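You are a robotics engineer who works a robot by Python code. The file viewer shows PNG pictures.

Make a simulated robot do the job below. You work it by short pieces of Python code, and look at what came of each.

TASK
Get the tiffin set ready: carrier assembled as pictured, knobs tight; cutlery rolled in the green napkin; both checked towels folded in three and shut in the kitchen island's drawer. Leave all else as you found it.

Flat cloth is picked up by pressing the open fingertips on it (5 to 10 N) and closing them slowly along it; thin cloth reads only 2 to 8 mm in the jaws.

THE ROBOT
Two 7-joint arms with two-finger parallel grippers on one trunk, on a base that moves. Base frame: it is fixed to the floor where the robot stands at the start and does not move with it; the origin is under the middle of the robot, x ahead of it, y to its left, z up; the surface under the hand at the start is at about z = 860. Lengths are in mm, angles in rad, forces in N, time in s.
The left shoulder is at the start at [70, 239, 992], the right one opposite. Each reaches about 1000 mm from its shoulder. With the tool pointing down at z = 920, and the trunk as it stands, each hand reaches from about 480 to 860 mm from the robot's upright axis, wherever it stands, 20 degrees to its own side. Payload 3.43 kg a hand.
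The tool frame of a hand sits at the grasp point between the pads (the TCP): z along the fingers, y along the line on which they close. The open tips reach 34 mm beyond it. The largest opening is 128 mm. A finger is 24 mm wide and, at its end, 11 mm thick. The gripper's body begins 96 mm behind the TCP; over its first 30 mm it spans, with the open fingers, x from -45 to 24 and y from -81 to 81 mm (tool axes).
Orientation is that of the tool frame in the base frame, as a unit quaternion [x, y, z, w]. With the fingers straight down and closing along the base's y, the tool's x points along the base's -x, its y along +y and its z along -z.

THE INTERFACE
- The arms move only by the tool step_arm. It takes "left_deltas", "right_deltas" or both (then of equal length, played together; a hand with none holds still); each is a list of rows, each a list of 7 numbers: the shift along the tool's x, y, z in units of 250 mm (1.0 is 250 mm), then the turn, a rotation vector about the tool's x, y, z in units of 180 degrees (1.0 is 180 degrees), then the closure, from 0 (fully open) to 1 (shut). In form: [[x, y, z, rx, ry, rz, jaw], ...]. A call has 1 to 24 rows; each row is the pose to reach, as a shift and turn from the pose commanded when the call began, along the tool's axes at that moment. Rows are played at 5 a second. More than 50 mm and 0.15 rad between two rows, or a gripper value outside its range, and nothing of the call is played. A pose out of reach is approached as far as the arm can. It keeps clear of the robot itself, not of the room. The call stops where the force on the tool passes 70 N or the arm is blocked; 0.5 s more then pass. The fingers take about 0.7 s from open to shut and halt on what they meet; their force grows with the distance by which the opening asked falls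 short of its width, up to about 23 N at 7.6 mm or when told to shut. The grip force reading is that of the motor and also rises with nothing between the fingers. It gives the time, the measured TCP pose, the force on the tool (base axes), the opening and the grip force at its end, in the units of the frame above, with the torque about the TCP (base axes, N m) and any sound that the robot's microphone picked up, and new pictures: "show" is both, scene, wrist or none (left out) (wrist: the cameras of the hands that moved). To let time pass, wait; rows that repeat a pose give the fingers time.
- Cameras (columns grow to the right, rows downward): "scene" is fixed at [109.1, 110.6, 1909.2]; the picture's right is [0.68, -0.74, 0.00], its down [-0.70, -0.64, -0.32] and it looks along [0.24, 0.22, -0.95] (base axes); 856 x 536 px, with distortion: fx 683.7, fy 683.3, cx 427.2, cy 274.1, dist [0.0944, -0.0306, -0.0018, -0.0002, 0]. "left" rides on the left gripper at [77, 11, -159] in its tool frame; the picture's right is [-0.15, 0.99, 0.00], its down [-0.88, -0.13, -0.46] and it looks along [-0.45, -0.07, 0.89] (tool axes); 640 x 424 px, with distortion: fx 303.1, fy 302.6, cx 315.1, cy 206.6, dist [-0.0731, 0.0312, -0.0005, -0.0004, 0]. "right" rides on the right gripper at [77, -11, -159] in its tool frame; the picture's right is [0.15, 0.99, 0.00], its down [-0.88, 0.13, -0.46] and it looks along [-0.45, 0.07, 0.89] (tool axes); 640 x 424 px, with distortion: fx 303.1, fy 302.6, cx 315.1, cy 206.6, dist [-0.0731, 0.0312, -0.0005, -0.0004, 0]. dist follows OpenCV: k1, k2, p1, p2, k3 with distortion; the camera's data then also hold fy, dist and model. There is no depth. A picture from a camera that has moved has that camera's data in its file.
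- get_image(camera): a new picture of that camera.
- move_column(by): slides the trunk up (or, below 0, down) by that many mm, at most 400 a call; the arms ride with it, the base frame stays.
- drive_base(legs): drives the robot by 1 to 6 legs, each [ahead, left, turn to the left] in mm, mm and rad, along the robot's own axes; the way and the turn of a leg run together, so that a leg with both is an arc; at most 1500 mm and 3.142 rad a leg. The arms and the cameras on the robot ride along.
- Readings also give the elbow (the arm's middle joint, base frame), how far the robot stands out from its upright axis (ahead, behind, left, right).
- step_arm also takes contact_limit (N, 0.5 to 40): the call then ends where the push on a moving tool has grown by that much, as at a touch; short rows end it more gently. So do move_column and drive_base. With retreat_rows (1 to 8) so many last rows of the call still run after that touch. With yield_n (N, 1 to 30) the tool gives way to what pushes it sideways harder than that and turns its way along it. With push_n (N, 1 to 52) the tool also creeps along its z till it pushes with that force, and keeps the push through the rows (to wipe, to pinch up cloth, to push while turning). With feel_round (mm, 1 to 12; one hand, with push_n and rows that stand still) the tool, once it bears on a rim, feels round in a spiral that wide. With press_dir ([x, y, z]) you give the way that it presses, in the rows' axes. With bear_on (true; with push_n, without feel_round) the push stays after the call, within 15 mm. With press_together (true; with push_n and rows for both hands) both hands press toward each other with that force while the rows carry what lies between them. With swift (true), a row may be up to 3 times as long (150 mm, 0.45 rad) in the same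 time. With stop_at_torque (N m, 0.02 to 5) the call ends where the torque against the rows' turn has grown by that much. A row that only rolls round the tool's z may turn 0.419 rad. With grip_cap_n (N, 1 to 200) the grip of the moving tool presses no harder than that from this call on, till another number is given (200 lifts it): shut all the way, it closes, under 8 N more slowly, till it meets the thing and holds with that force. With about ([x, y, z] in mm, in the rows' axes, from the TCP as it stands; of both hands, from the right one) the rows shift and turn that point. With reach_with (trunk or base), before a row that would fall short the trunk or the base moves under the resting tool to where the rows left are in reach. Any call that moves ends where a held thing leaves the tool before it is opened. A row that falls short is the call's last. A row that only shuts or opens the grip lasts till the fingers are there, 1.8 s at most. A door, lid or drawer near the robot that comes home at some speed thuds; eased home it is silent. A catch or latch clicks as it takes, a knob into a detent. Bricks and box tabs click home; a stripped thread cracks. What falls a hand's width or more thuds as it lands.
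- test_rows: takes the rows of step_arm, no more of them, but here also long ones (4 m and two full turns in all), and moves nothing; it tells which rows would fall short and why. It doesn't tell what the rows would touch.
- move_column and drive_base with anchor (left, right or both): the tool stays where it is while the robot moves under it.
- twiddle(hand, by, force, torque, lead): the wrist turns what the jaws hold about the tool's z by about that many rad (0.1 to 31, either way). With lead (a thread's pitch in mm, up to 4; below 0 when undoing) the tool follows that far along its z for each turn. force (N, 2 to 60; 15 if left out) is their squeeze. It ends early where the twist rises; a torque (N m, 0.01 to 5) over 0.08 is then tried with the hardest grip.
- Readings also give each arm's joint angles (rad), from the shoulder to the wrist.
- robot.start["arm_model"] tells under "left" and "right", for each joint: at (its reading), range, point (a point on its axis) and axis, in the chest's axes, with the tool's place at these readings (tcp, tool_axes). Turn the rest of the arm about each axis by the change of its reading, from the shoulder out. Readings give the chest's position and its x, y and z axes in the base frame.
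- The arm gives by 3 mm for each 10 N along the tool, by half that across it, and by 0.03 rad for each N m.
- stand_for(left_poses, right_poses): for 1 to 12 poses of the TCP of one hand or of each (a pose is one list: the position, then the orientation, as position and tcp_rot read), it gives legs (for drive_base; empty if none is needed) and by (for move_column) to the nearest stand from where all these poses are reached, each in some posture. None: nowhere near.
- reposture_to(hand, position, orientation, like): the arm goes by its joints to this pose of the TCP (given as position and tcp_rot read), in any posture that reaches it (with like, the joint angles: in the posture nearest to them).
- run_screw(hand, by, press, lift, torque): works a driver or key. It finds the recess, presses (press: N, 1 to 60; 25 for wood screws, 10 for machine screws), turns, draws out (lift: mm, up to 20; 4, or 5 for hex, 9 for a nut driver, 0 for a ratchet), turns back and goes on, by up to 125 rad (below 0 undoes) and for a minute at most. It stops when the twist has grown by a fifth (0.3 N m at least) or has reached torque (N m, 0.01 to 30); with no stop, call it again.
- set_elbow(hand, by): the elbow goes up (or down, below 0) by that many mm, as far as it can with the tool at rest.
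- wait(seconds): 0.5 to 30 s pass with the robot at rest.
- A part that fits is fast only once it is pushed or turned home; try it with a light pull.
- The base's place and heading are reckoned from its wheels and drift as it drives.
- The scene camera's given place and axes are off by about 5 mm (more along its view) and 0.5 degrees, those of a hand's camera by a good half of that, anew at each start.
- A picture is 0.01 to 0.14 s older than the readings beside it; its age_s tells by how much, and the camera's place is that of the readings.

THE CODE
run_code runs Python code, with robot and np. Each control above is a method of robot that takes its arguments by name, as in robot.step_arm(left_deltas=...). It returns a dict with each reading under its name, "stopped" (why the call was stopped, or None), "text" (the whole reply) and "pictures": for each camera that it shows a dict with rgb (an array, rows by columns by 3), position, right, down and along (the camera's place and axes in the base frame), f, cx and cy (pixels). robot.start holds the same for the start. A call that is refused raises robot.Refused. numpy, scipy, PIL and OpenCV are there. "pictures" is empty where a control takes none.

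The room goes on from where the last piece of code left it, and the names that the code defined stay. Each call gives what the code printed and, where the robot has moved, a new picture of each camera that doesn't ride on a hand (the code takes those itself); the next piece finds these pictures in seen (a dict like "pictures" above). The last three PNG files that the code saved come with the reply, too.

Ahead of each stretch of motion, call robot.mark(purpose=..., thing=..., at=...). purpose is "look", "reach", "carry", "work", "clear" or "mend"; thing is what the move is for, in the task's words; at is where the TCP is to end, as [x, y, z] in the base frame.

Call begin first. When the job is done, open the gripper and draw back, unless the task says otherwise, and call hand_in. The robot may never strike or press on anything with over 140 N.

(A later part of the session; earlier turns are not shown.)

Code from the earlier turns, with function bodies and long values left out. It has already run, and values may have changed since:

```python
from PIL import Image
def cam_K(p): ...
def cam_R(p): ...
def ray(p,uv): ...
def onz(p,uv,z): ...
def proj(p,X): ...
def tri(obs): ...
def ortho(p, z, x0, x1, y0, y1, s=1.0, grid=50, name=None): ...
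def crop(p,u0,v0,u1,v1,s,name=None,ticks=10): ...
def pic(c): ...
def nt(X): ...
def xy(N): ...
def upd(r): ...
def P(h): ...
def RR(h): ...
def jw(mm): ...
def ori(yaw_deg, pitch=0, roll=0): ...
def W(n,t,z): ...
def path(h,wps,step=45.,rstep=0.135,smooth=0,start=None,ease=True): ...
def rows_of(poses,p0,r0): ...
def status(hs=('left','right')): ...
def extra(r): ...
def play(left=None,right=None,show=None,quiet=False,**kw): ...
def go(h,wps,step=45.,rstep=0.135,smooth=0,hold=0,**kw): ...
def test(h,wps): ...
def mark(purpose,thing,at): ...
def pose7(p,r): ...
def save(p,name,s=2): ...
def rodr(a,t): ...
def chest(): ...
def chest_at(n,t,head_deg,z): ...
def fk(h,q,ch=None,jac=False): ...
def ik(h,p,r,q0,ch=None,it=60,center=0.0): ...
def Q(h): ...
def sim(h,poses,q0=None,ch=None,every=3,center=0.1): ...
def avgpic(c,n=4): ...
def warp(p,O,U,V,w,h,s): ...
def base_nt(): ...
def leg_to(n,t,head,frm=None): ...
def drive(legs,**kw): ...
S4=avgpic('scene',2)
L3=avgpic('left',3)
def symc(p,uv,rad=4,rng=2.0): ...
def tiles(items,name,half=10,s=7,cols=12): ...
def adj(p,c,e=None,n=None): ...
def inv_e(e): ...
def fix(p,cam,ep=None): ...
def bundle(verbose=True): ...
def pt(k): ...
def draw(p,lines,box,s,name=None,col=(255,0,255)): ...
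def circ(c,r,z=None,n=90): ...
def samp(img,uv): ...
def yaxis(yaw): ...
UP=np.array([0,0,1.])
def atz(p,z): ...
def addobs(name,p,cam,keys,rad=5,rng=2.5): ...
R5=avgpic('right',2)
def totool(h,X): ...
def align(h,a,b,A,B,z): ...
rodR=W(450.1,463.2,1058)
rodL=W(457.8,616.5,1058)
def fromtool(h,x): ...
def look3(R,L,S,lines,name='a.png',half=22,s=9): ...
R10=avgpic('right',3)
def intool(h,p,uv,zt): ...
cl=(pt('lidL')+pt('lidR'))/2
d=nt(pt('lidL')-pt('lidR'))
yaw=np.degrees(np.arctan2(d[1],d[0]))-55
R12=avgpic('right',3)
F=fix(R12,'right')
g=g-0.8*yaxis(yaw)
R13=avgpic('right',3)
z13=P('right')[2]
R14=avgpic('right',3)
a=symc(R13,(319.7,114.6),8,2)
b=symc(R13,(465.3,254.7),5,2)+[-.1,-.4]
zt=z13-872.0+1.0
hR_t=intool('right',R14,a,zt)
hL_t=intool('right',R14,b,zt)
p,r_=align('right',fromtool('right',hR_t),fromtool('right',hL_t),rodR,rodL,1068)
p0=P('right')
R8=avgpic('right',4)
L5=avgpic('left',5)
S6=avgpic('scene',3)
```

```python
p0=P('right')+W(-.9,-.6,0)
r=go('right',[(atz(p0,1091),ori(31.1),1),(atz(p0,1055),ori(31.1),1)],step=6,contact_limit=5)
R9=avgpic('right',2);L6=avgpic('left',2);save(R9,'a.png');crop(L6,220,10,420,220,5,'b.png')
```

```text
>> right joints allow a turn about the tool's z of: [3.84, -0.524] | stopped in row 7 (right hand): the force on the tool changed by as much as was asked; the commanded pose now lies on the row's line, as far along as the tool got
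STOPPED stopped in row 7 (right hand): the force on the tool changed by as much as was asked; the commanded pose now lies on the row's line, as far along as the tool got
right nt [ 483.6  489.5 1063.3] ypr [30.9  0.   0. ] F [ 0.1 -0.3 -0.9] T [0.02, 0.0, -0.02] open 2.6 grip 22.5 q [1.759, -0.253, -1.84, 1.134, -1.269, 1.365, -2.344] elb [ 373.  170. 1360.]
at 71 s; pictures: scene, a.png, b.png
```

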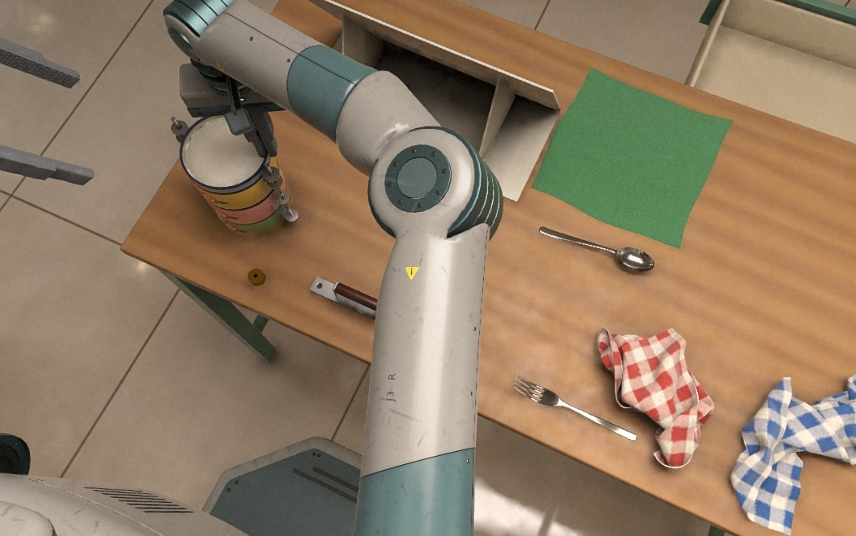

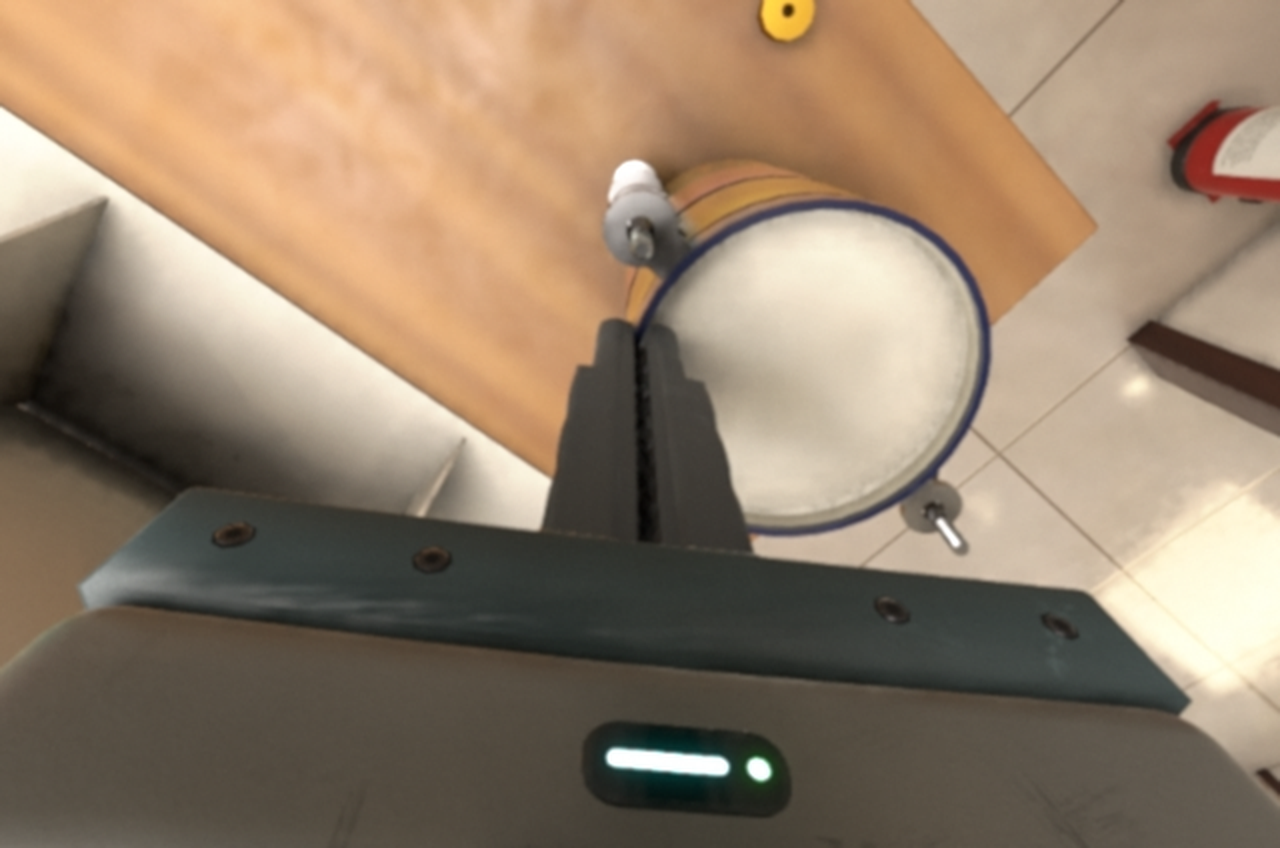

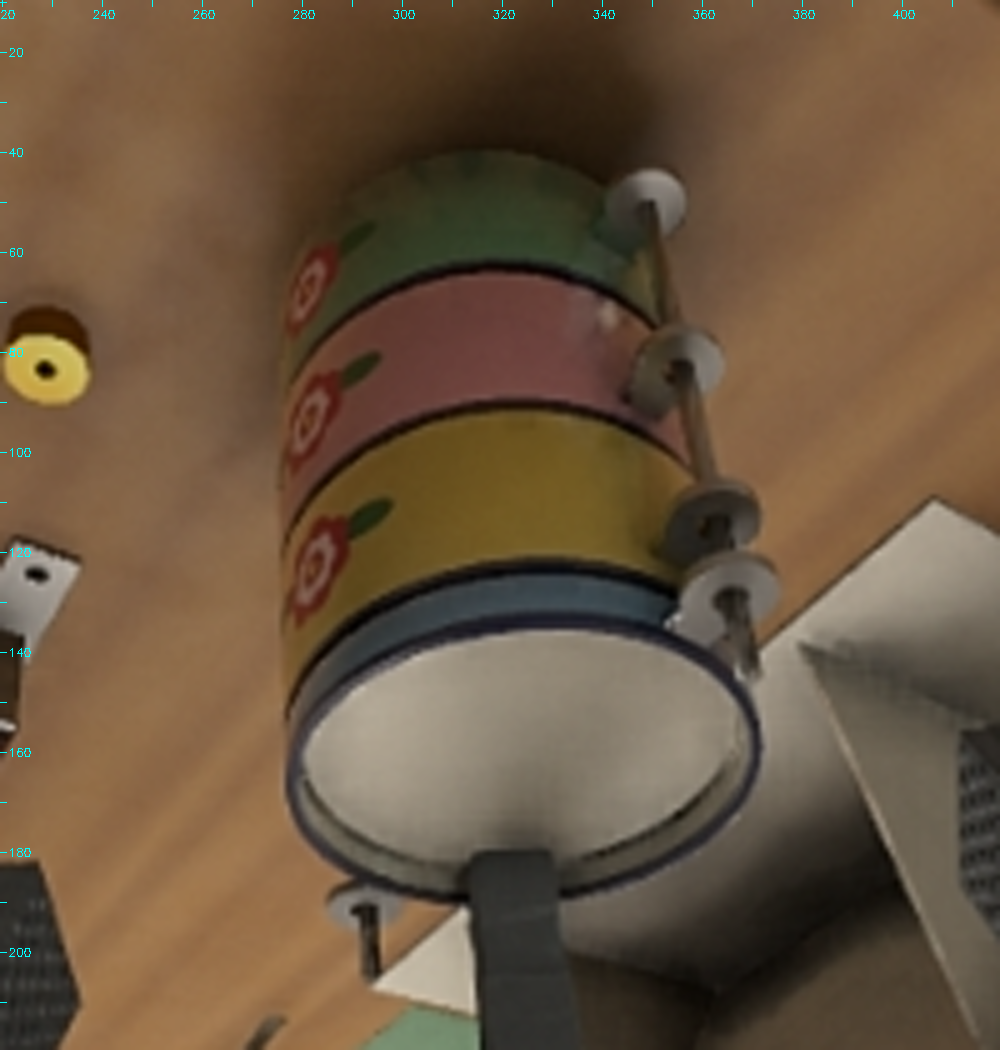

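```python
hc=(pt('hL')+pt('hR'))/2;print(nt(hc),nt(pt('hL')),nt(pt('hR')))
def hl(z):
    return [np.array([hc*[1,1,0]+W(s*8,tt,z) for s,tt in((-1,-42),(1,-42),(1,42),(-1,42),(-1,-42))])]
a=draw(fix(L3,'left'),hl(904),(180,105,250,185),9);b=draw(fix(R10,'right'),hl(904),(545,140,640,260),6)
c=draw(fix(S4,'scene'),hl(904),(305,250,425,340),8)
Image.fromarray(np.hstack([a,b,c])).save('a.png')
```

```text
[369.65889494 296.77288004 863.64794171] [369.45633018 373.5724033  863.88718009] [369.8614597  219.97335679 863.40870332]
at 71 s; pictures: none, as the robot has not moved
```

View /workdir/runs/start0/a.png

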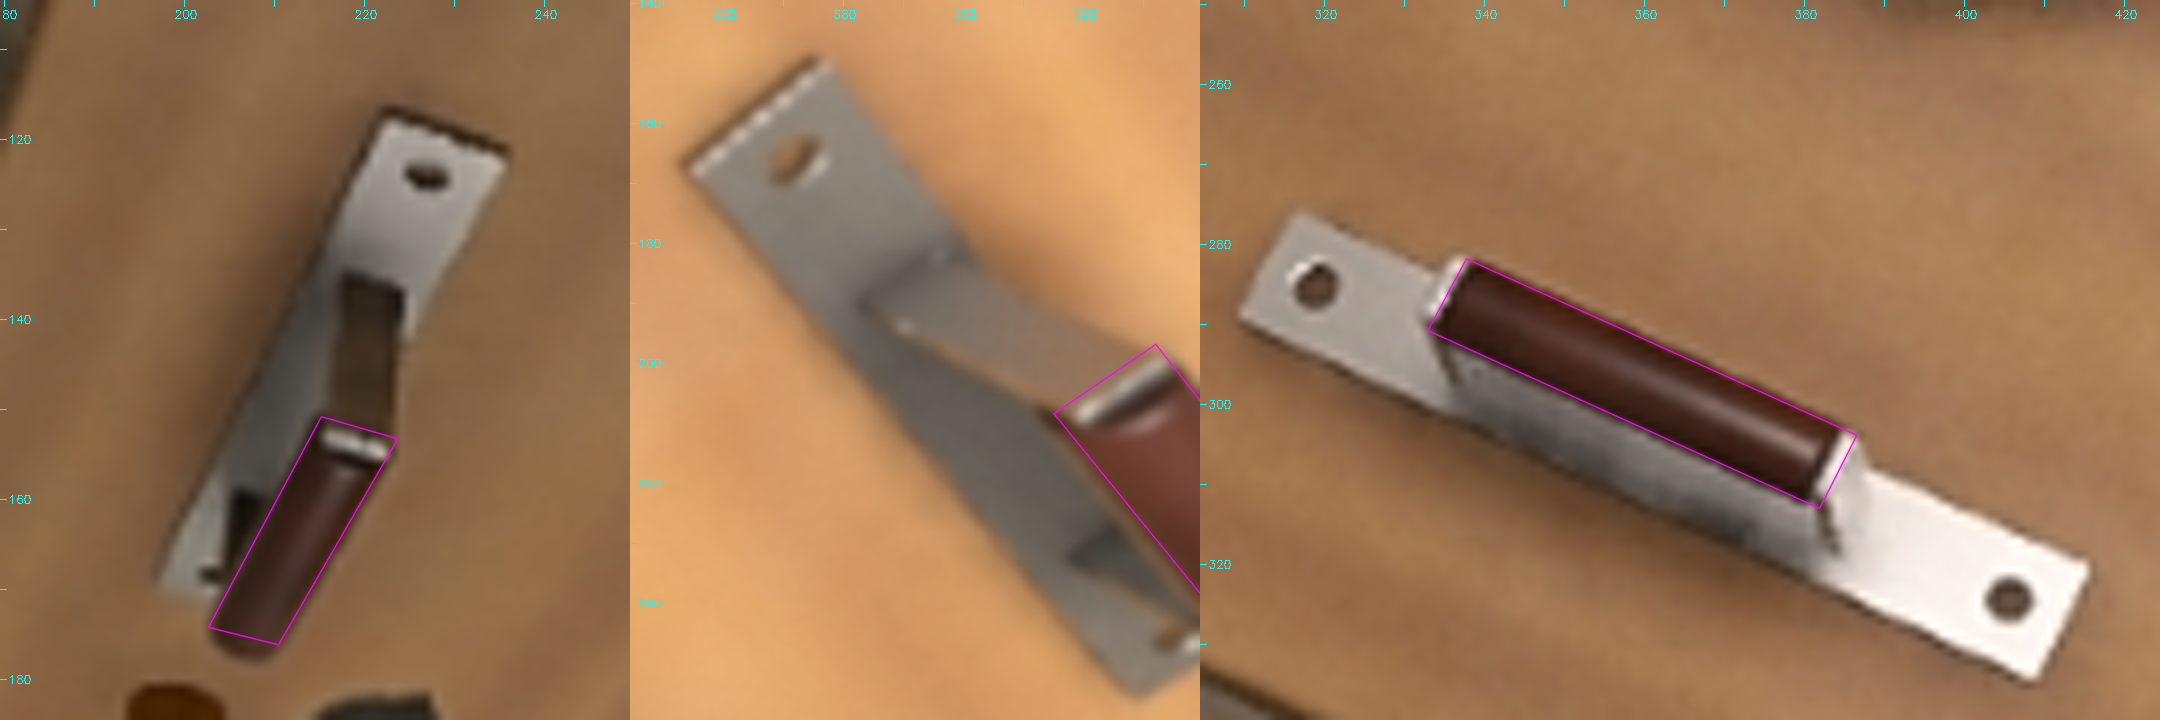

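```python
yaw=-89.85;g=atz(hc,914);p0=P('right')
wp=[(atz(p0,1125),None,jw(30)),(W(440,370,1110),ori(-20),jw(44)),(atz(g,1020),ori(-75),jw(44)),(atz(g,965),ori(yaw),jw(44))]
test('right',[(a,b if b is not None else RR('right')) for a,b,c in wp]+[(g,ori(yaw)),(W(454,540,1130),ori(-93))])
mark('clear','lid',atz(p0,1120))
r=go('right',[(p0+UP*1.5,None,jw(26))],quiet=True)
mark('reach','handle',g)
r=go('right',wp,smooth=1.5,hold=1)
R15=avgpic('right',3);F=fix(R15,'right');draw(F,hl(903)+[pt('hL'),pt('hR')],(160,0,500,300),4,'b.png')
```

```text
every row is in reach
  >> right joints allow a turn about the tool's z of: [3.84, -0.524]
  >> right joints allow a turn about the tool's z of: [2.967, -3.142]
right nt [370.4 296.4 963.9] ypr [-89.6   0.    0. ] F [-0.  -0.1  0.3] T [0.01, 0.01, -0.01] open 42.6 grip 0.0 q [1.925, 0.047, -2.248, 1.97, -1.445, 0.843, 0.18] elb [ 381.   38. 1422.]
at 76 s; pictures: scene, b.png
```

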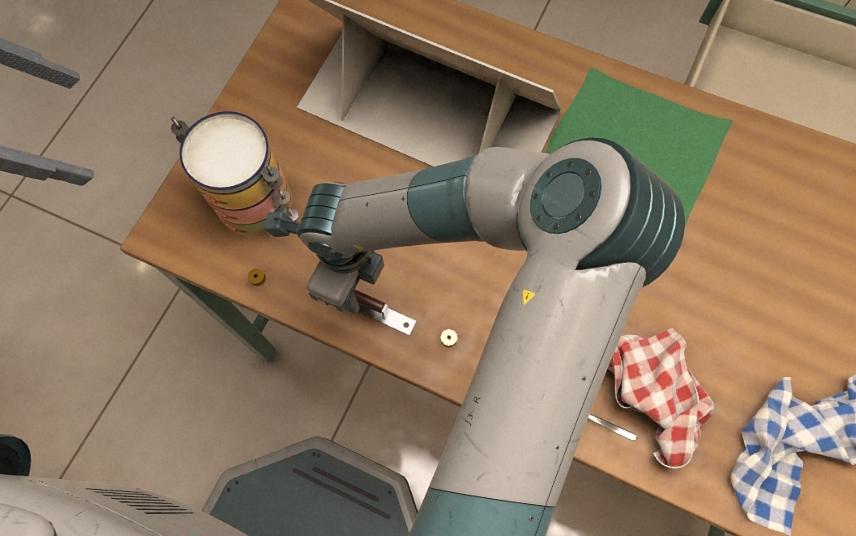

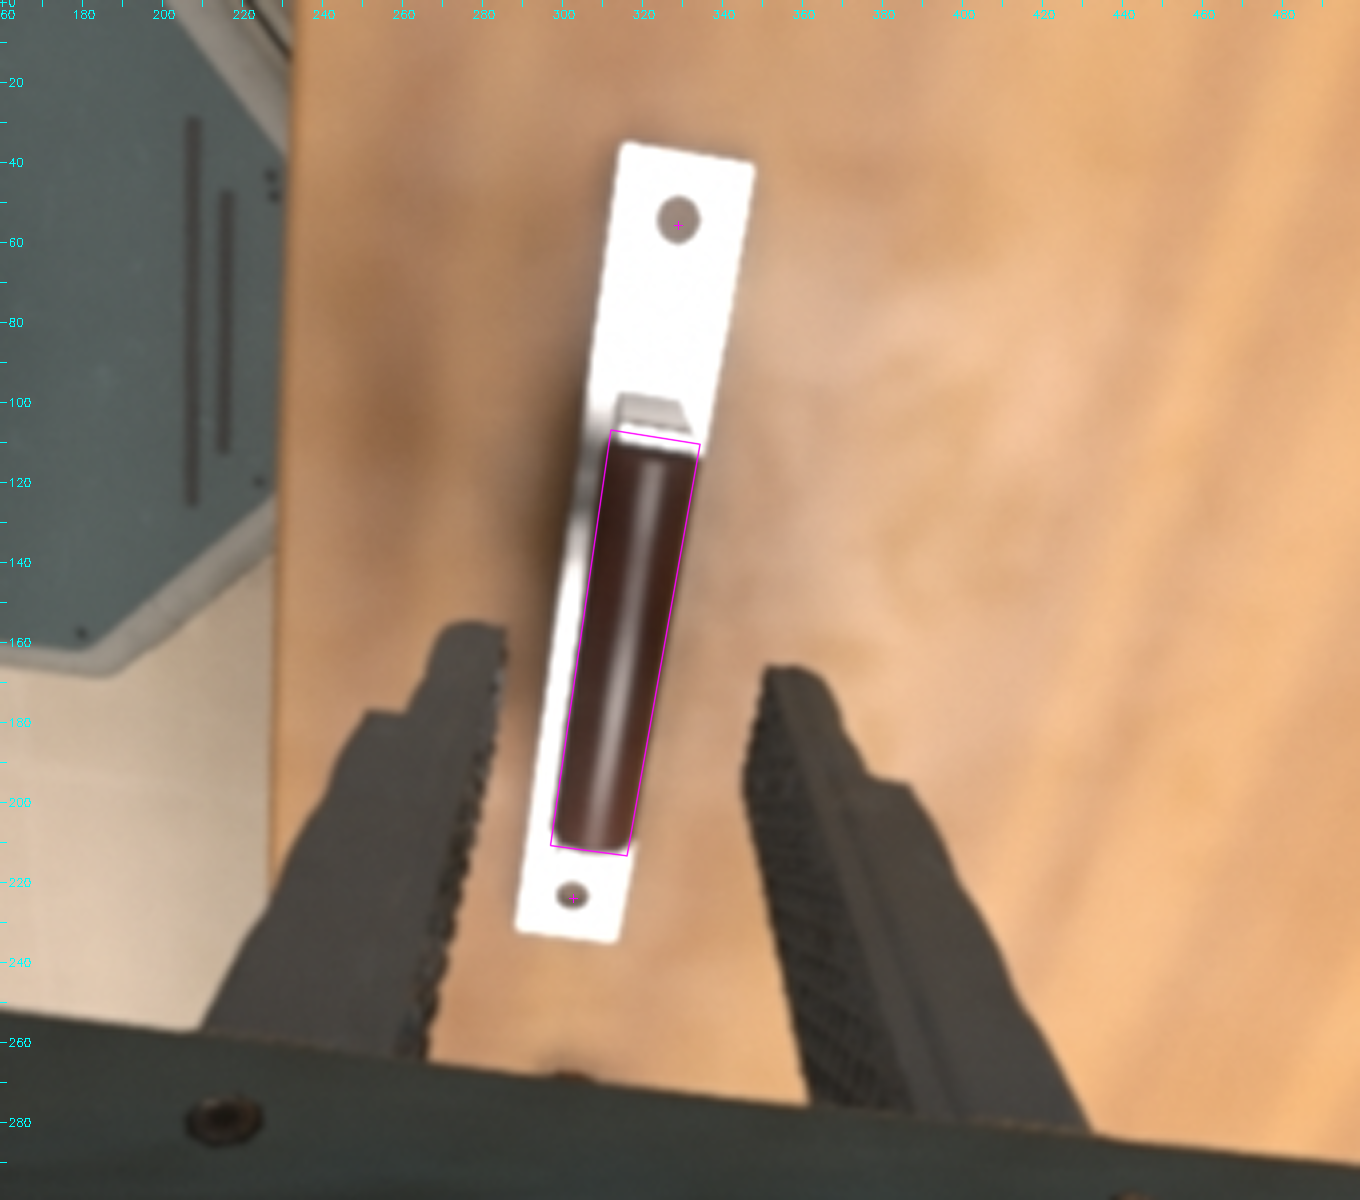

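```python
it=addobs('R15',R15,'right',['hL','hR'],7,2.5)
g=atz(hc+W(0,.5,0),921)
r=go('right',[(g,ori(yaw),None)],step=25,smooth=1)
r=go('right',[(g,ori(yaw),1)],hold=1)
R16=avgpic('right',3);z16=P('right')[2]
a=symc(R16,proj(fix(R16,'right'),pt('hL')),8,3);b=symc(R16,proj(fix(R16,'right'),pt('hR')),5,3)
hL_t=intool('right',R16,a,z16-863.7);hR_t=intool('right',R16,b,z16-863.7);print(a,b,hR_t,hL_t,np.linalg.norm(hR_t-hL_t))
draw(fix(R16,'right'),[circ(fromtool('right',hR_t),4.3),circ(fromtool('right',hL_t),4.3)],(230,20,420,290),4,'b.png')
```

```text
>> right joints allow a turn about the tool's z of: [2.793, -3.142]
right nt [369.4 297.3 921.4] ypr [-90.2   0.1   0.3] F [-0.4 -0.1  0.7] T [0.03, -0.08, 0.0] open 42.6 grip 0.1 q [1.819, 0.047, -2.255, 1.941, -1.569, 0.86, 0.246] elb [ 392.   38. 1378.]
  >> right joints allow a turn about the tool's z of: [2.793, -3.142]
right nt [370.2 297.7 921.5] ypr [-89.6   0.   -0.2] F [ 0.  -0.6  3.2] T [0.13, 0.02, -0.06] open 17.1 grip 23.3 q [1.815, 0.047, -2.251, 1.93, -1.552, 0.864, 0.218] elb [ 393.   38. 1377.]
[332.3565473   55.85448847] [301.52655234 249.4555343 ] [-77.20541163  -0.70210783  57.8       ] [77.16234029 -0.12561247 57.8       ] 154.3688283878939
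at 78 s; pictures: scene, b.png
```

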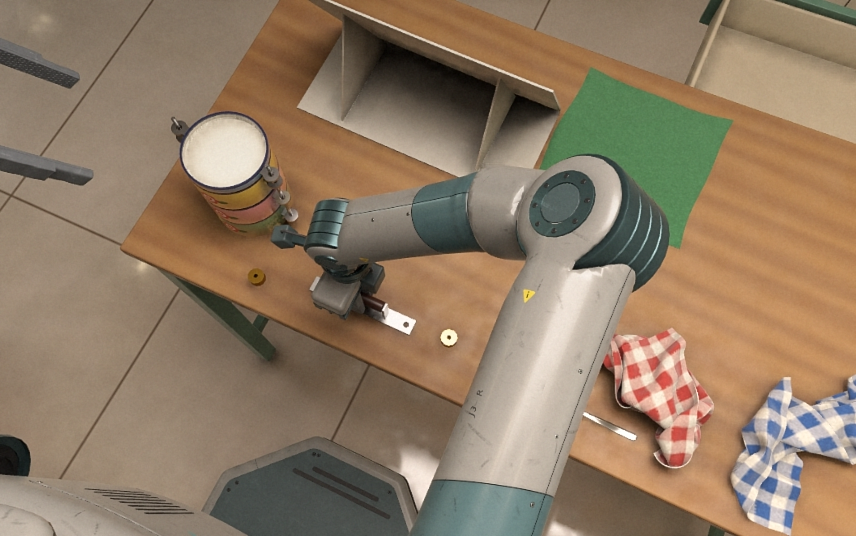

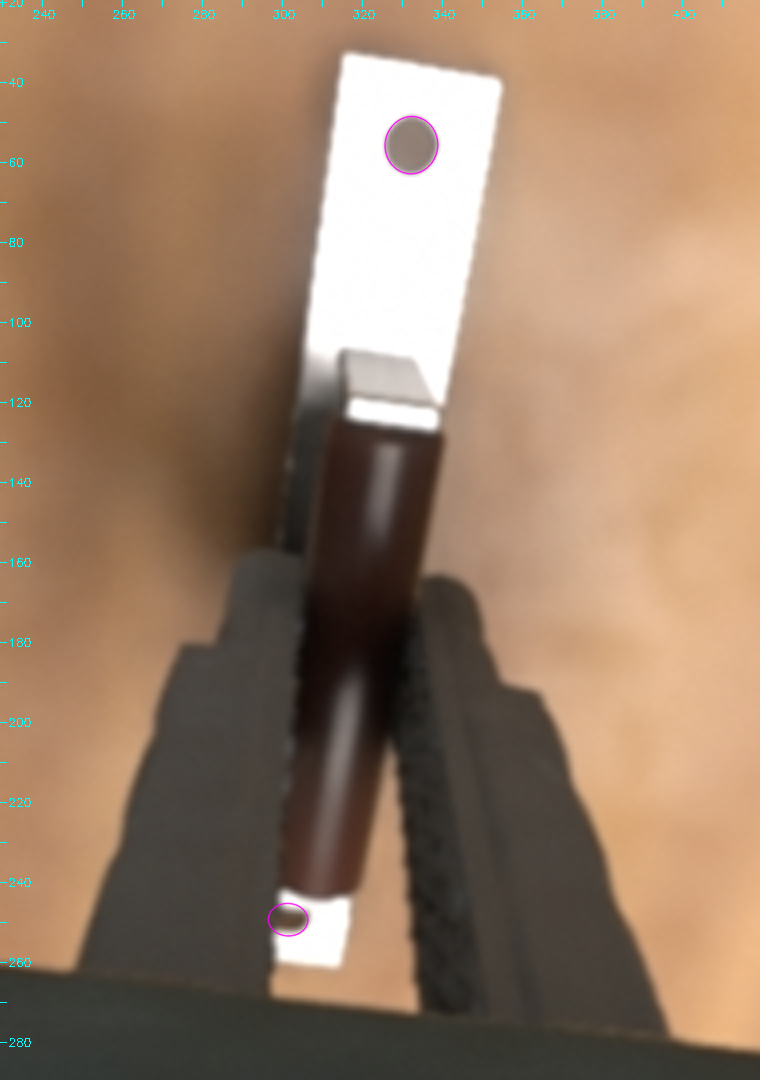

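```python
hR_t[1]=-0.3
p,r_=align('right',fromtool('right',hR_t),fromtool('right',hL_t),rodR,rodL,1068)
mark('carry','handle',atz(p,1101))
p0=P('right')
r=go('right',[(atz(p0,1050),None,1),(W(385,340,1160),r_,1),(atz(p,1160),r_,1),(p,r_,1)],step=35,smooth=1.5,hold=2)
R8=avgpic('right',4);L5=avgpic('left',5);S6=avgpic('scene',3)
look3(R8,L5,S6,[rodR,rodL,circ(fromtool('right',hR_t),4.3),circ(fromtool('right',hL_t),4.3)],s=12)
print(nt(fromtool('right',hR_t)),nt(fromtool('right',hL_t)))
```

```text
shift [ 84.2 242.2 204.3] turn -3.19
  >> right joints allow a turn about the tool's z of: [0.175, -2.793]
right nt [ 453.7  539.9 1124.9] ypr [-92.8  -0.1   0.1] F [-0.4 -0.1 -0.8] T [0.04, -0.07, -0.02] open 17.1 grip 22.9 q [1.936, -0.389, -1.923, 1.031, -1.019, 1.351, -0.216] elb [ 334.  223. 1420.]
[ 449.6451365   462.73711429 1067.22223086] [ 457.38898799  616.91041333 1066.97755019]
at 82 s; pictures: scene, a.png
```

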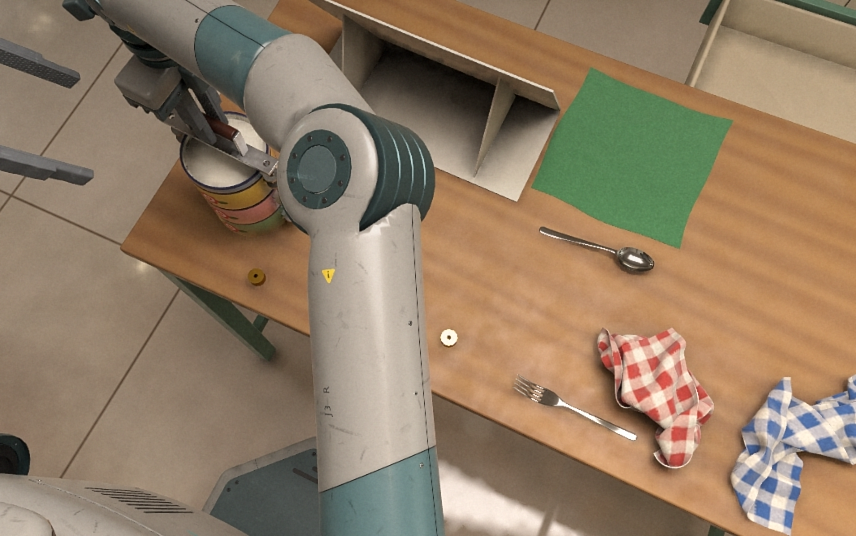

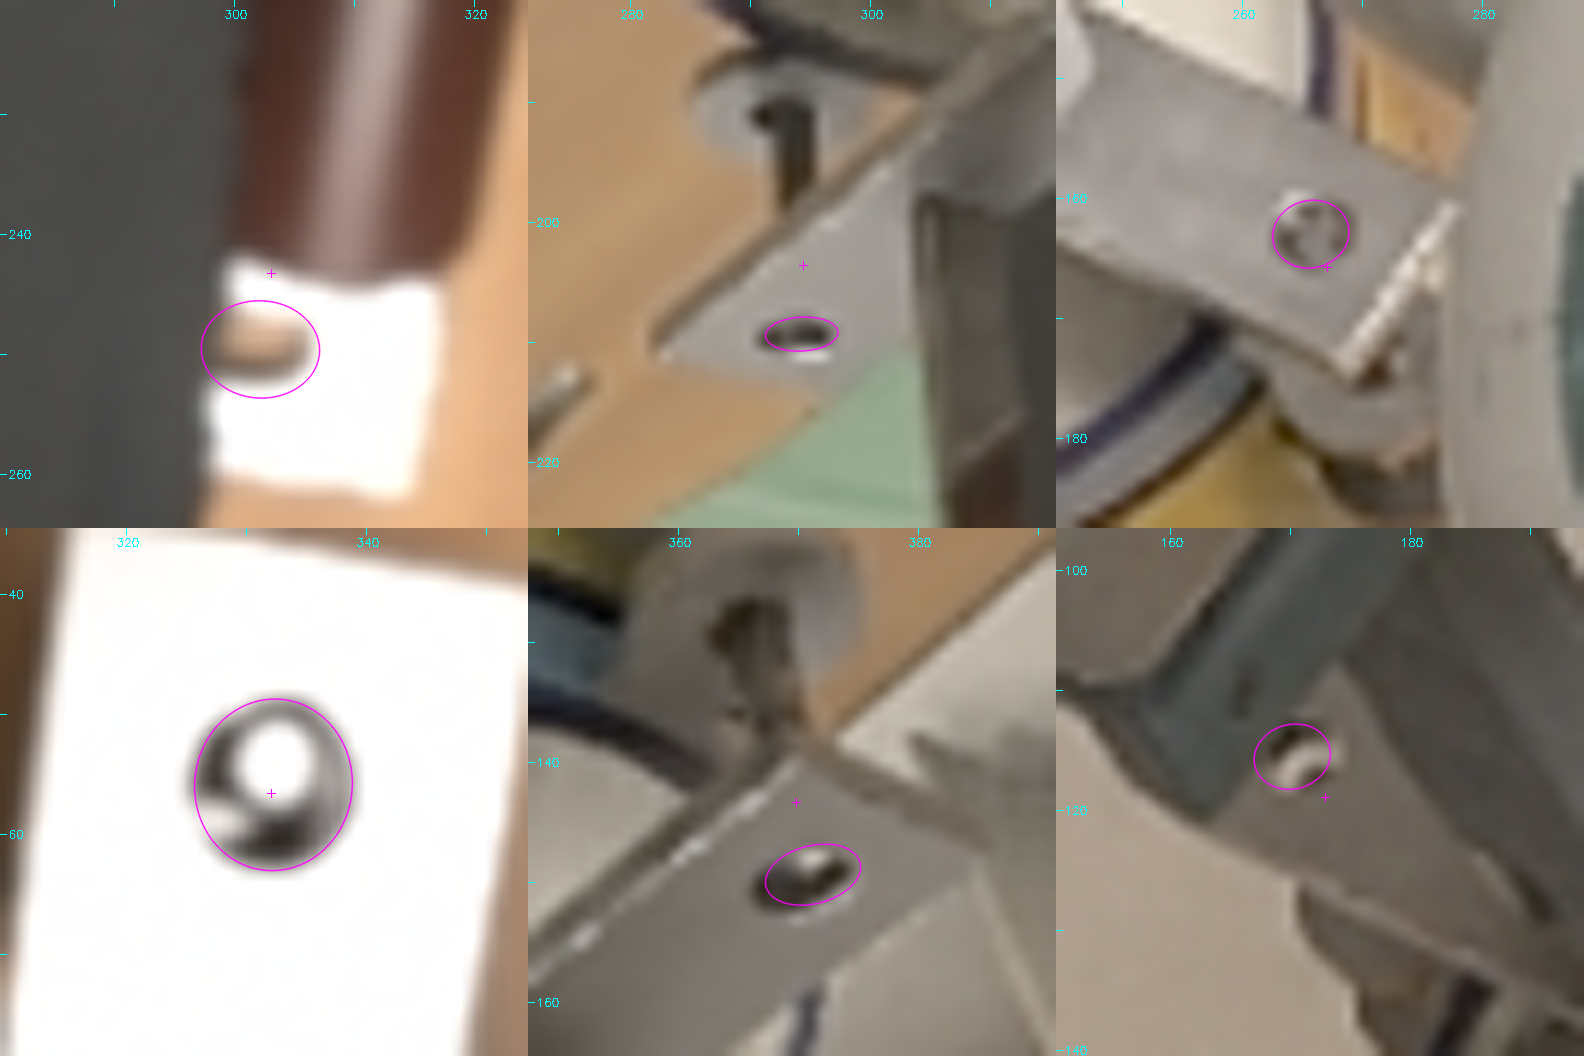

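```python
p0=P('right')+W(.5,.8,0);r0=RR('right')
r=go('right',[(atz(p0,1121),r0,1),(atz(p0,1095),r0,1)],step=5,contact_limit=5)
R9=avgpic('right',3);L6=avgpic('left',3);crop(R9,230,20,420,290,4,'a.png');crop(L6,220,30,420,240,5,'b.png')
```

```text
>> right joints allow a turn about the tool's z of: [0.175, -2.793] | stopped in row 7 (right hand): the force on the tool changed by as much as was asked; the commanded pose now lies on the row's line, as far along as the tool got
STOPPED stopped in row 7 (right hand): the force on the tool changed by as much as was asked; the commanded pose now lies on the row's line, as far along as the tool got
right nt [ 454.1  541.  1102.3] ypr [-92.8  -0.2  -0. ] F [-0.2  0.6  1.2] T [0.0, -0.05, -0.01] open 17.1 grip 22.8 q [1.902, -0.394, -1.943, 1.035, -1.04, 1.323, -0.209] elb [ 338.  225. 1407.]
at 84 s; pictures: scene, a.png, b.png
```

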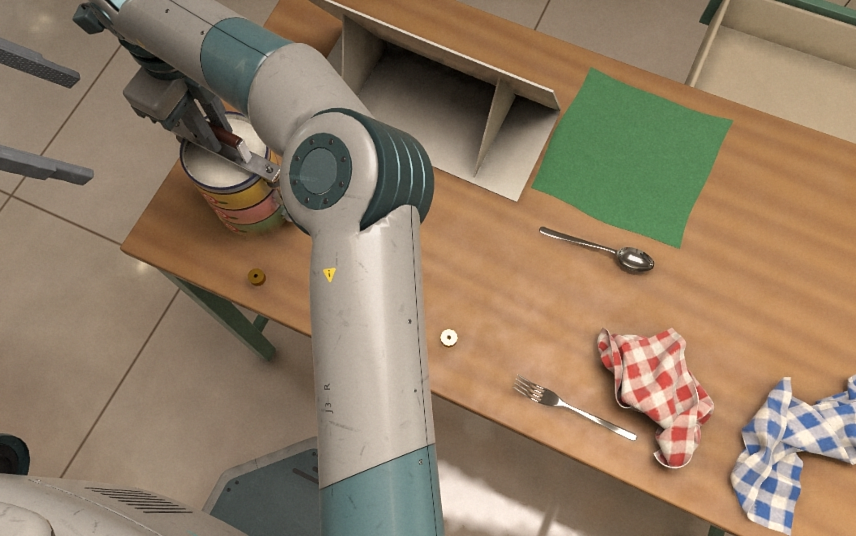

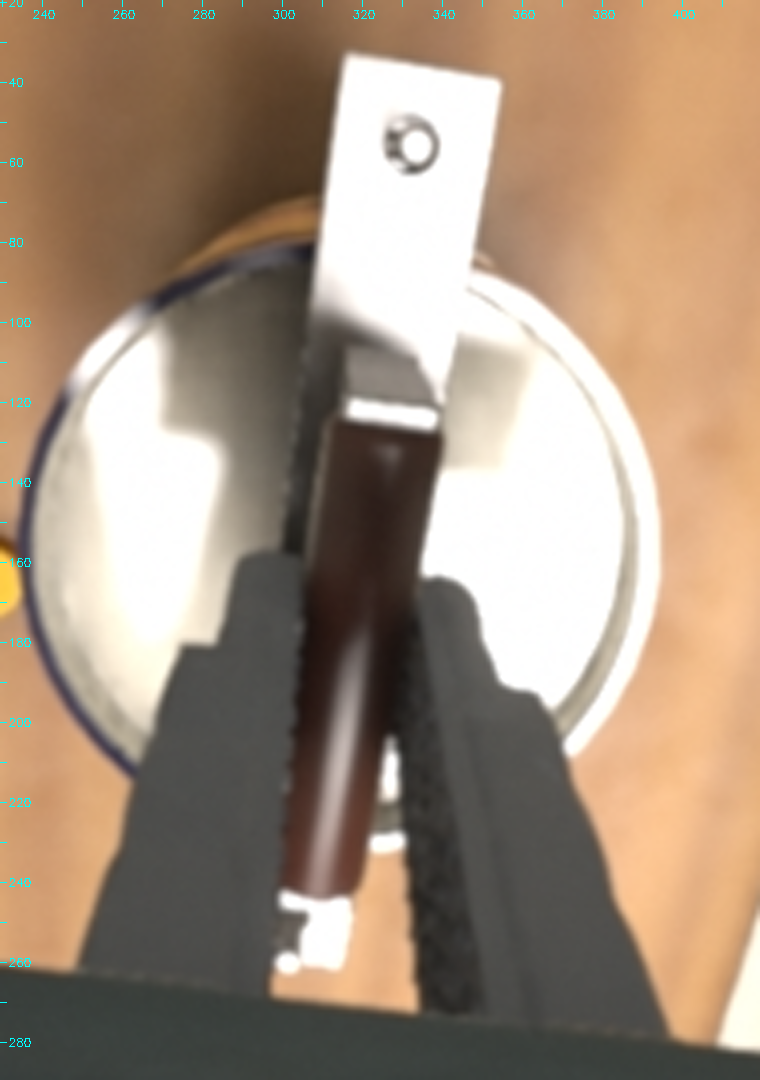

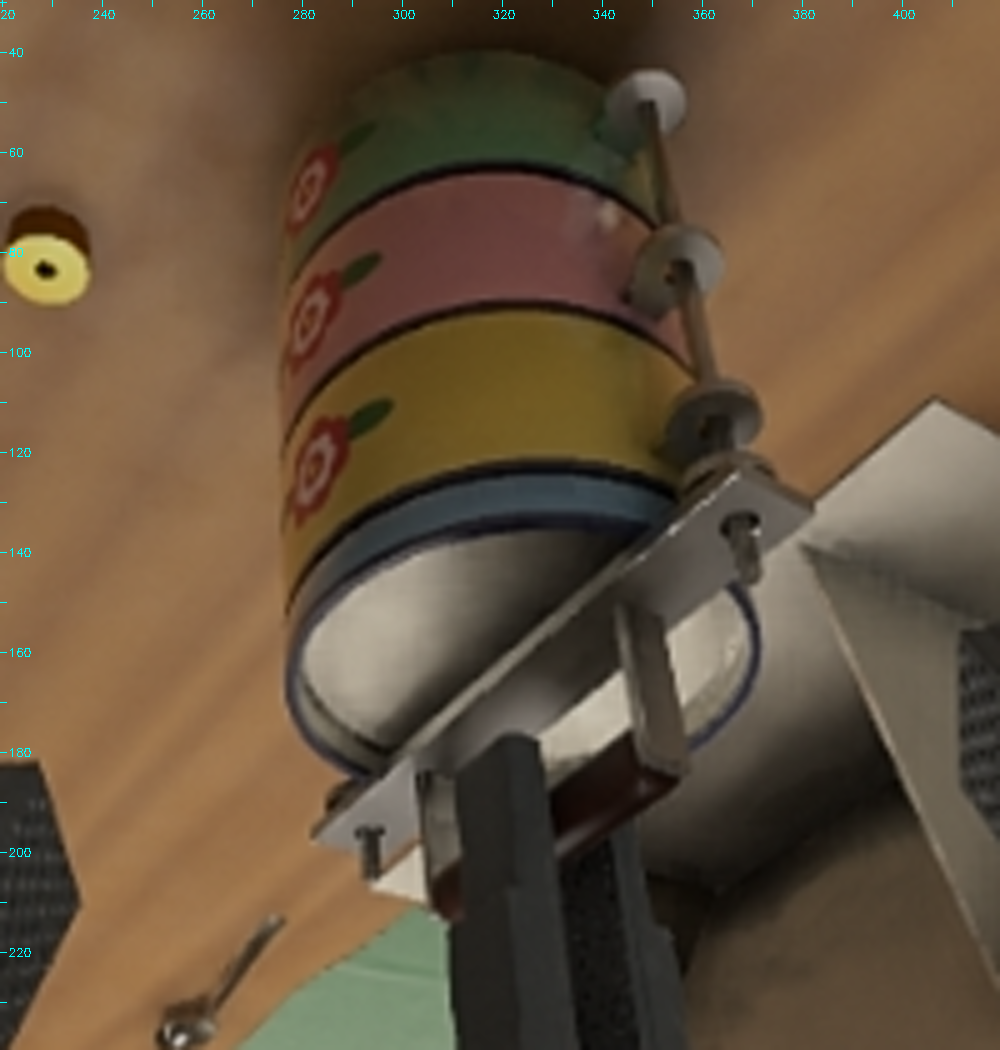

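```python
crop(R5,255,140,400,290,7,'a.png')
Fc=fix(R9,'right');o=totool('right',Fc['position'])
def onx(uv,x=12):
    v=RR('right').inv().apply(ray(Fc,uv)[0]);return (o+v*(x-o[0])/v[0]).round(1)
for uv in [(318,161),(300,160),(297,182),(288,183),(284,205),(278,235),(272,264),(339,168),(342,188),(351,190),(356,210),(365,235),(375,274)]:print(uv,onx(uv))
print('post outer top',intool('right',R9,(327,119.5),10),'post foot',intool('right',R9,(324,108),57.8),'tipL',nt(onz(Fc,(333.3,55.3),1058)),'tipR',nt(onz(Fc,(301.3,260.5),1058)))
Fk=fix(R10,'right');draw(Fk,[circ(pt('knob1'),13),circ(pt('knob1'),13,860)],(500,100,570,160),12,'b.png')
```

```text
(318, 161) [12.  -0.  35.3]
(300, 160) [ 12.  -12.1  32.1]
(297, 182) [ 12.  -12.2  -6.5]
(288, 183) [ 12.  -16.9  -9.5]
(284, 205) [ 12.  -16.8 -36. ]
(278, 235) [ 12.  -16.8 -61.8]
(272, 264) [ 12.  -16.9 -79.9]
(339, 168) [12.  13.7 26.8]
(342, 188) [12.  12.9 -6.4]
(351, 190) [12.  17.8 -7.6]
(356, 210) [ 12.   17.6 -31.6]
(365, 235) [ 12.   18.6 -53.9]
(375, 274) [ 12.   18.3 -79.1]
post outer top [44.72606437 -0.24899075 10.        ] post foot [43.62002404 -0.27000458 57.8       ] tipL [ 457.60642292  618.51571165 1058.        ] tipR [ 449.86691488  462.23539653 1058.        ]
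at 84 s; pictures: a.png, b.png
```

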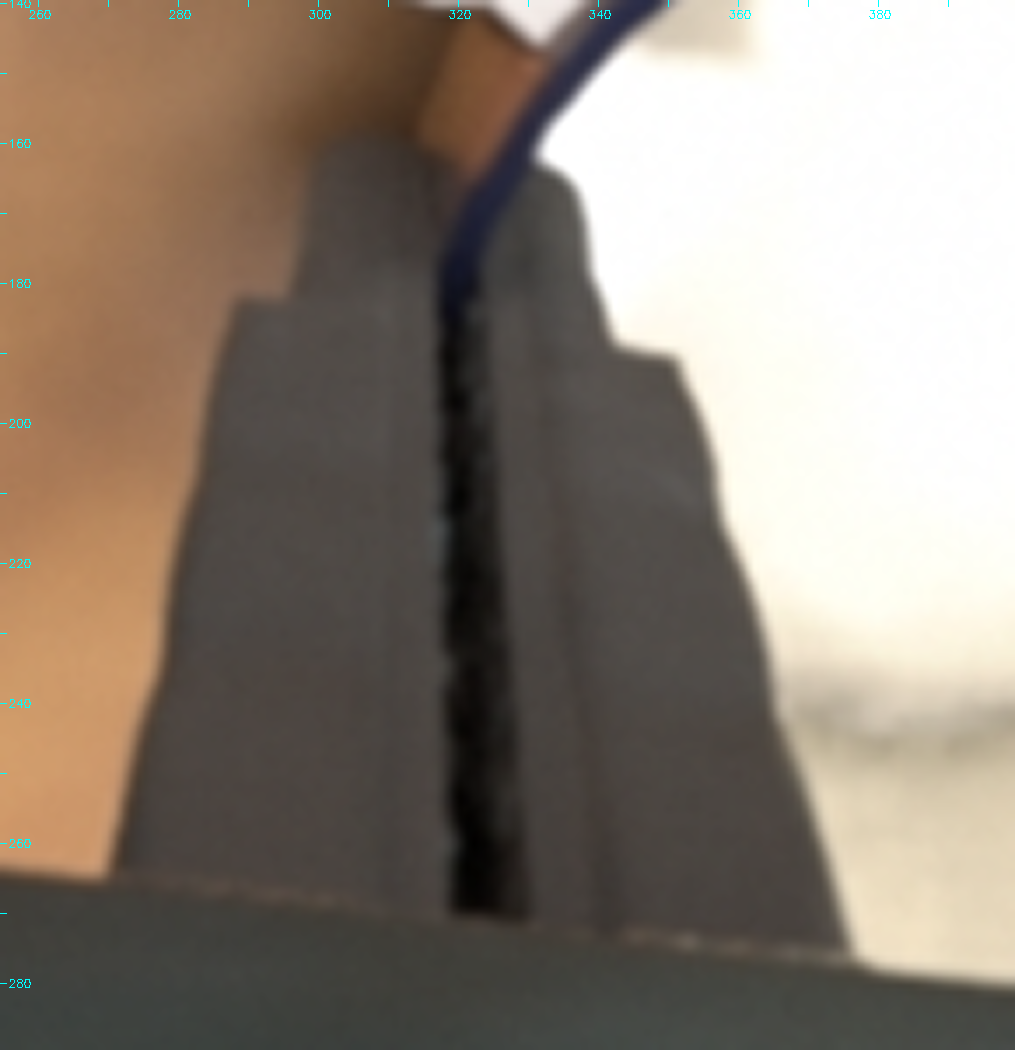

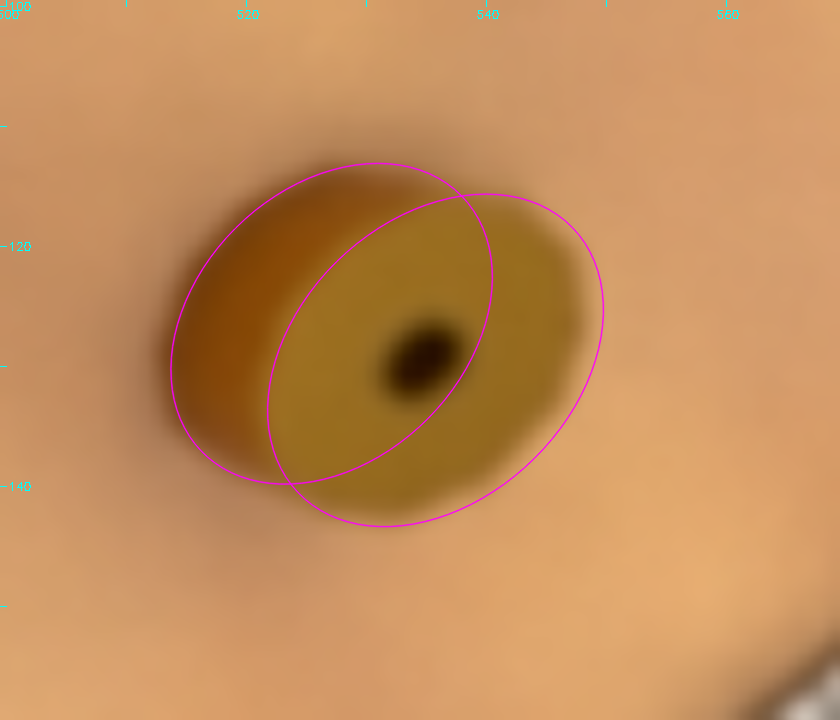

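```python
bundle(False)
k1=pt('knob1');print(nt(k1));yaw=0;g=atz(k1,898.5);p0=P('right')
wp=[(atz(p0,1165),RR('right'),jw(44)),(W(410,330,1130),ori(-50),jw(48)),(atz(g,1000),ori(yaw),jw(48)),(atz(g,935),ori(yaw),jw(48))]
test('right',wp+[(g,ori(yaw)),(W(450,463,1130),ori(0))])
mark('clear','handle',atz(p0,1165))
r=go('right',[(p0,None,jw(44))],quiet=True)
mark('reach','knob',g)
r=go('right',wp,smooth=1.5,hold=1)
R17=avgpic('right',3);F=fix(R17,'right');draw(F,[circ(k1,12.7),k1],(230,60,420,220),6,'b.png')
```

```text
rms px 0.36 [(('R1', 'c_napNR'), array([-1.2, -0.1])), (('S0', 'c_napNR'), array([-1.1, -0.1]))]
{'left': array([-2.7, -2.8, -6.4,  2.6,  0.5, -2. ]), 'right': array([-1.4,  2.5, -1.6,  4.1,  3.1,  1.1]), 'scene': array([ 3.8, -0.8, -0.9,  1.3, -5.6,  0.2])} {0: array([0., 0., 0.]), 1: array([-0.8,  0.4, -2.9])} sd [0.9 1.3 1.2 1.6 1.5 1.8 0.5 0.8 1.3 1.5 1.2 1.3 2.1 2.5 1.6 2.2 1.8 1.6
 0.7 0.9 1.3]
[378.35531567 149.72567214 872.95774923]
every row is in reach
  >> right joints allow a turn about the tool's z of: [0.175, -2.793]
  >> right joints allow a turn about the tool's z of: [4.538, -1.396]
right nt [378.3 150.7 934.3] ypr [-0.2  0.2  0.4] F [ 0.3 -0.5  0.3] T [0.06, 0.08, -0.01] open 47.0 grip 0.1 q [1.702, 0.511, -2.11, 2.122, -1.73, 1.1, -1.517] elb [ 359. -153. 1327.]
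at 88 s; pictures: scene, b.png
```

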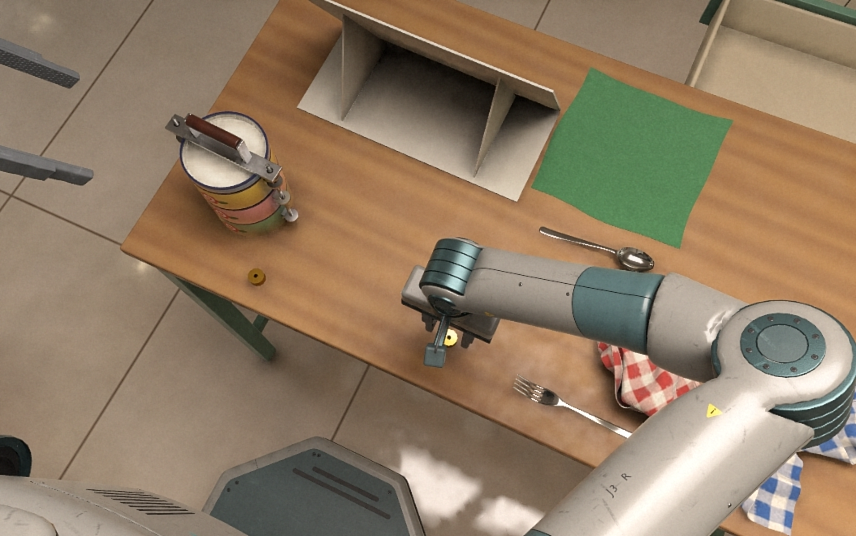

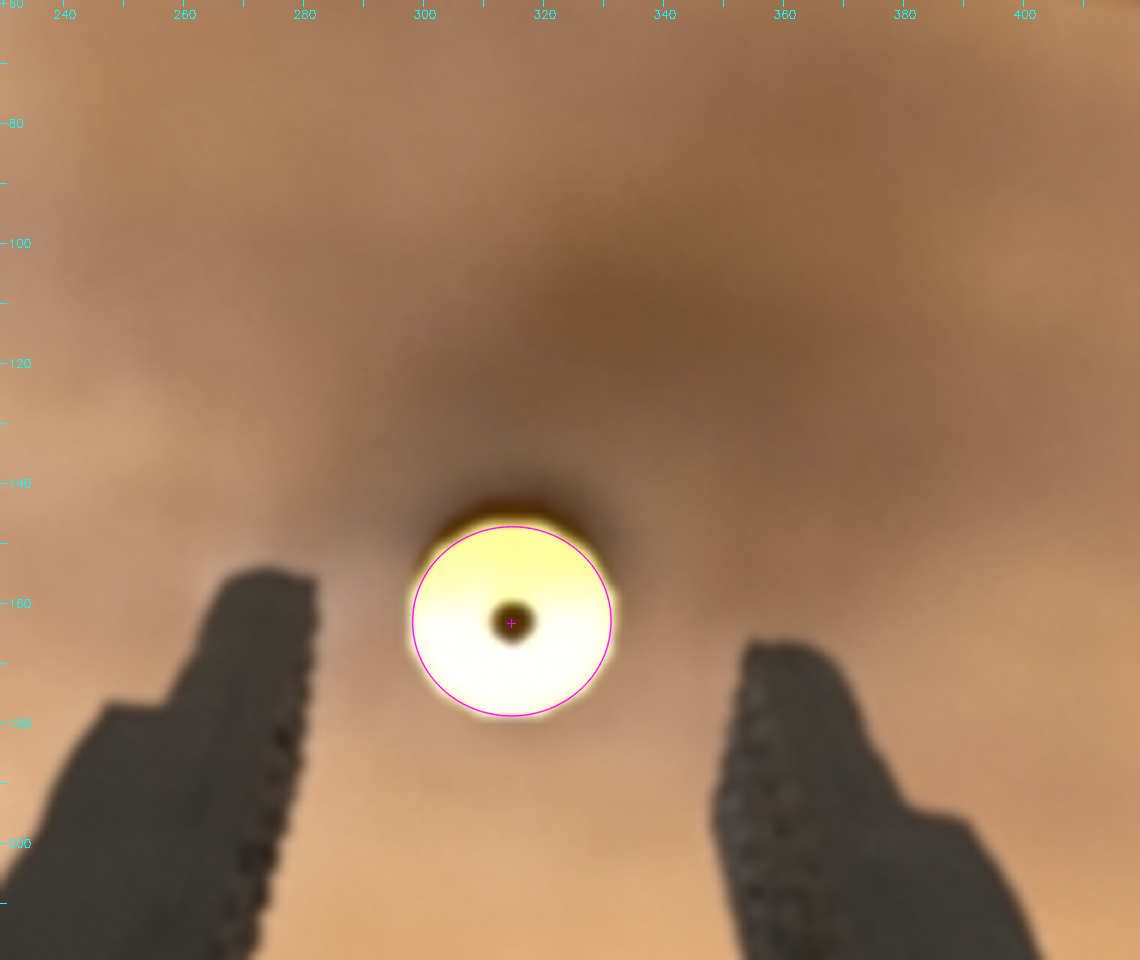

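```python
addobs('R17',R17,'right',['knob1'],5,2)
r=go('right',[(g,ori(yaw),jw(40))],step=20,smooth=1)
r=go('right',[(g,ori(yaw),1)],hold=1)
R18=avgpic('right',3);z18=P('right')[2]
a=symc(R18,proj(fix(R18,'right'),k1),6,3);k_t=intool('right',R18,a,z18-873.3);print(a,k_t)
rodR=W(450.0,463.2,1058)
dz=z18-860
r0=ori(10);p=atz(rodR,1058+dz+45)-r0.apply(k_t*[1,1,0])
mark('carry','knob',atz(p,1058+dz))
r=go('right',[(atz(g,1000),None,1),(W(420,330,1150),r0,1),(atz(p,1155),r0,1),(p,r0,1)],step=42,smooth=2,hold=2)
R19=avgpic('right',4);L8=avgpic('left',4);S7=avgpic('scene',3)
def look1(Ps,X,lines,name='a.png',half=25,s=11):
    row=[]
    for p,c in Ps:
        F=fix(p,c);u,v=np.round(proj(F,X)).astype(int);u=int(np.clip(u,half,F['rgb'].shape[1]-half));v=int(np.clip(v,half,F['rgb'].shape[0]-half))
        F=dict(F);F['rgb']=(255*(F['rgb']/255.)**(.7 if c!='right' else 1)).astype(np.uint8)
        row.append(draw(F,lines,(u-half,v-half,u+half,v+half),s))
    Image.fromarray(np.hstack(row)).save(name)
K=fromtool('right',k_t)
look1([(R19,'right'),(L8,'left'),(S7,'scene')],rodR+UP*25,[rodR,K,circ(K,13),circ(K-UP*13.3,13)],half=36,s=8);print(nt(K))
```

```text
>> right joints allow a turn about the tool's z of: [4.712, -1.571]
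right nt [378.6 149.4 898.8] ypr [ 0.3  0.1 -0.3] F [-0.1 -0.2  0.5] T [0.03, -0.01, 0.0] open 40.2 grip 0.1 q [1.648, 0.487, -2.15, 2.086, -1.798, 1.07, -1.503] elb [ 364. -144. 1305.]
  >> right joints allow a turn about the tool's z of: [4.712, -1.571]
right nt [378.5 149.3 898.6] ypr [-0.2 -0.1  0.3] F [-0.  -1.7  2.1] T [0.07, 0.03, -0.01] open 24.8 grip 23.4 q [1.644, 0.494, -2.149, 2.089, -1.805, 1.065, -1.496] elb [ 364. -147. 1304.]
[316.78258794 179.08119018] [ 1.23280102 -0.39284968 25.3       ]
  >> right joints allow a turn about the tool's z of: [3.316, -1.047]
right nt [ 450.4  464.5 1139.8] ypr [10.   0.1 -0.2] F [ 0.1 -0.1 -0.3] T [-0.01, 0.02, 0.0] open 24.8 grip 23.3 q [1.901, -0.169, -1.78, 1.318, -1.189, 1.41, -1.89] elb [ 368.  136. 1421.]
[ 449.25186047  463.8275306  1114.50291042]
at 94 s; pictures: scene, a.png
```

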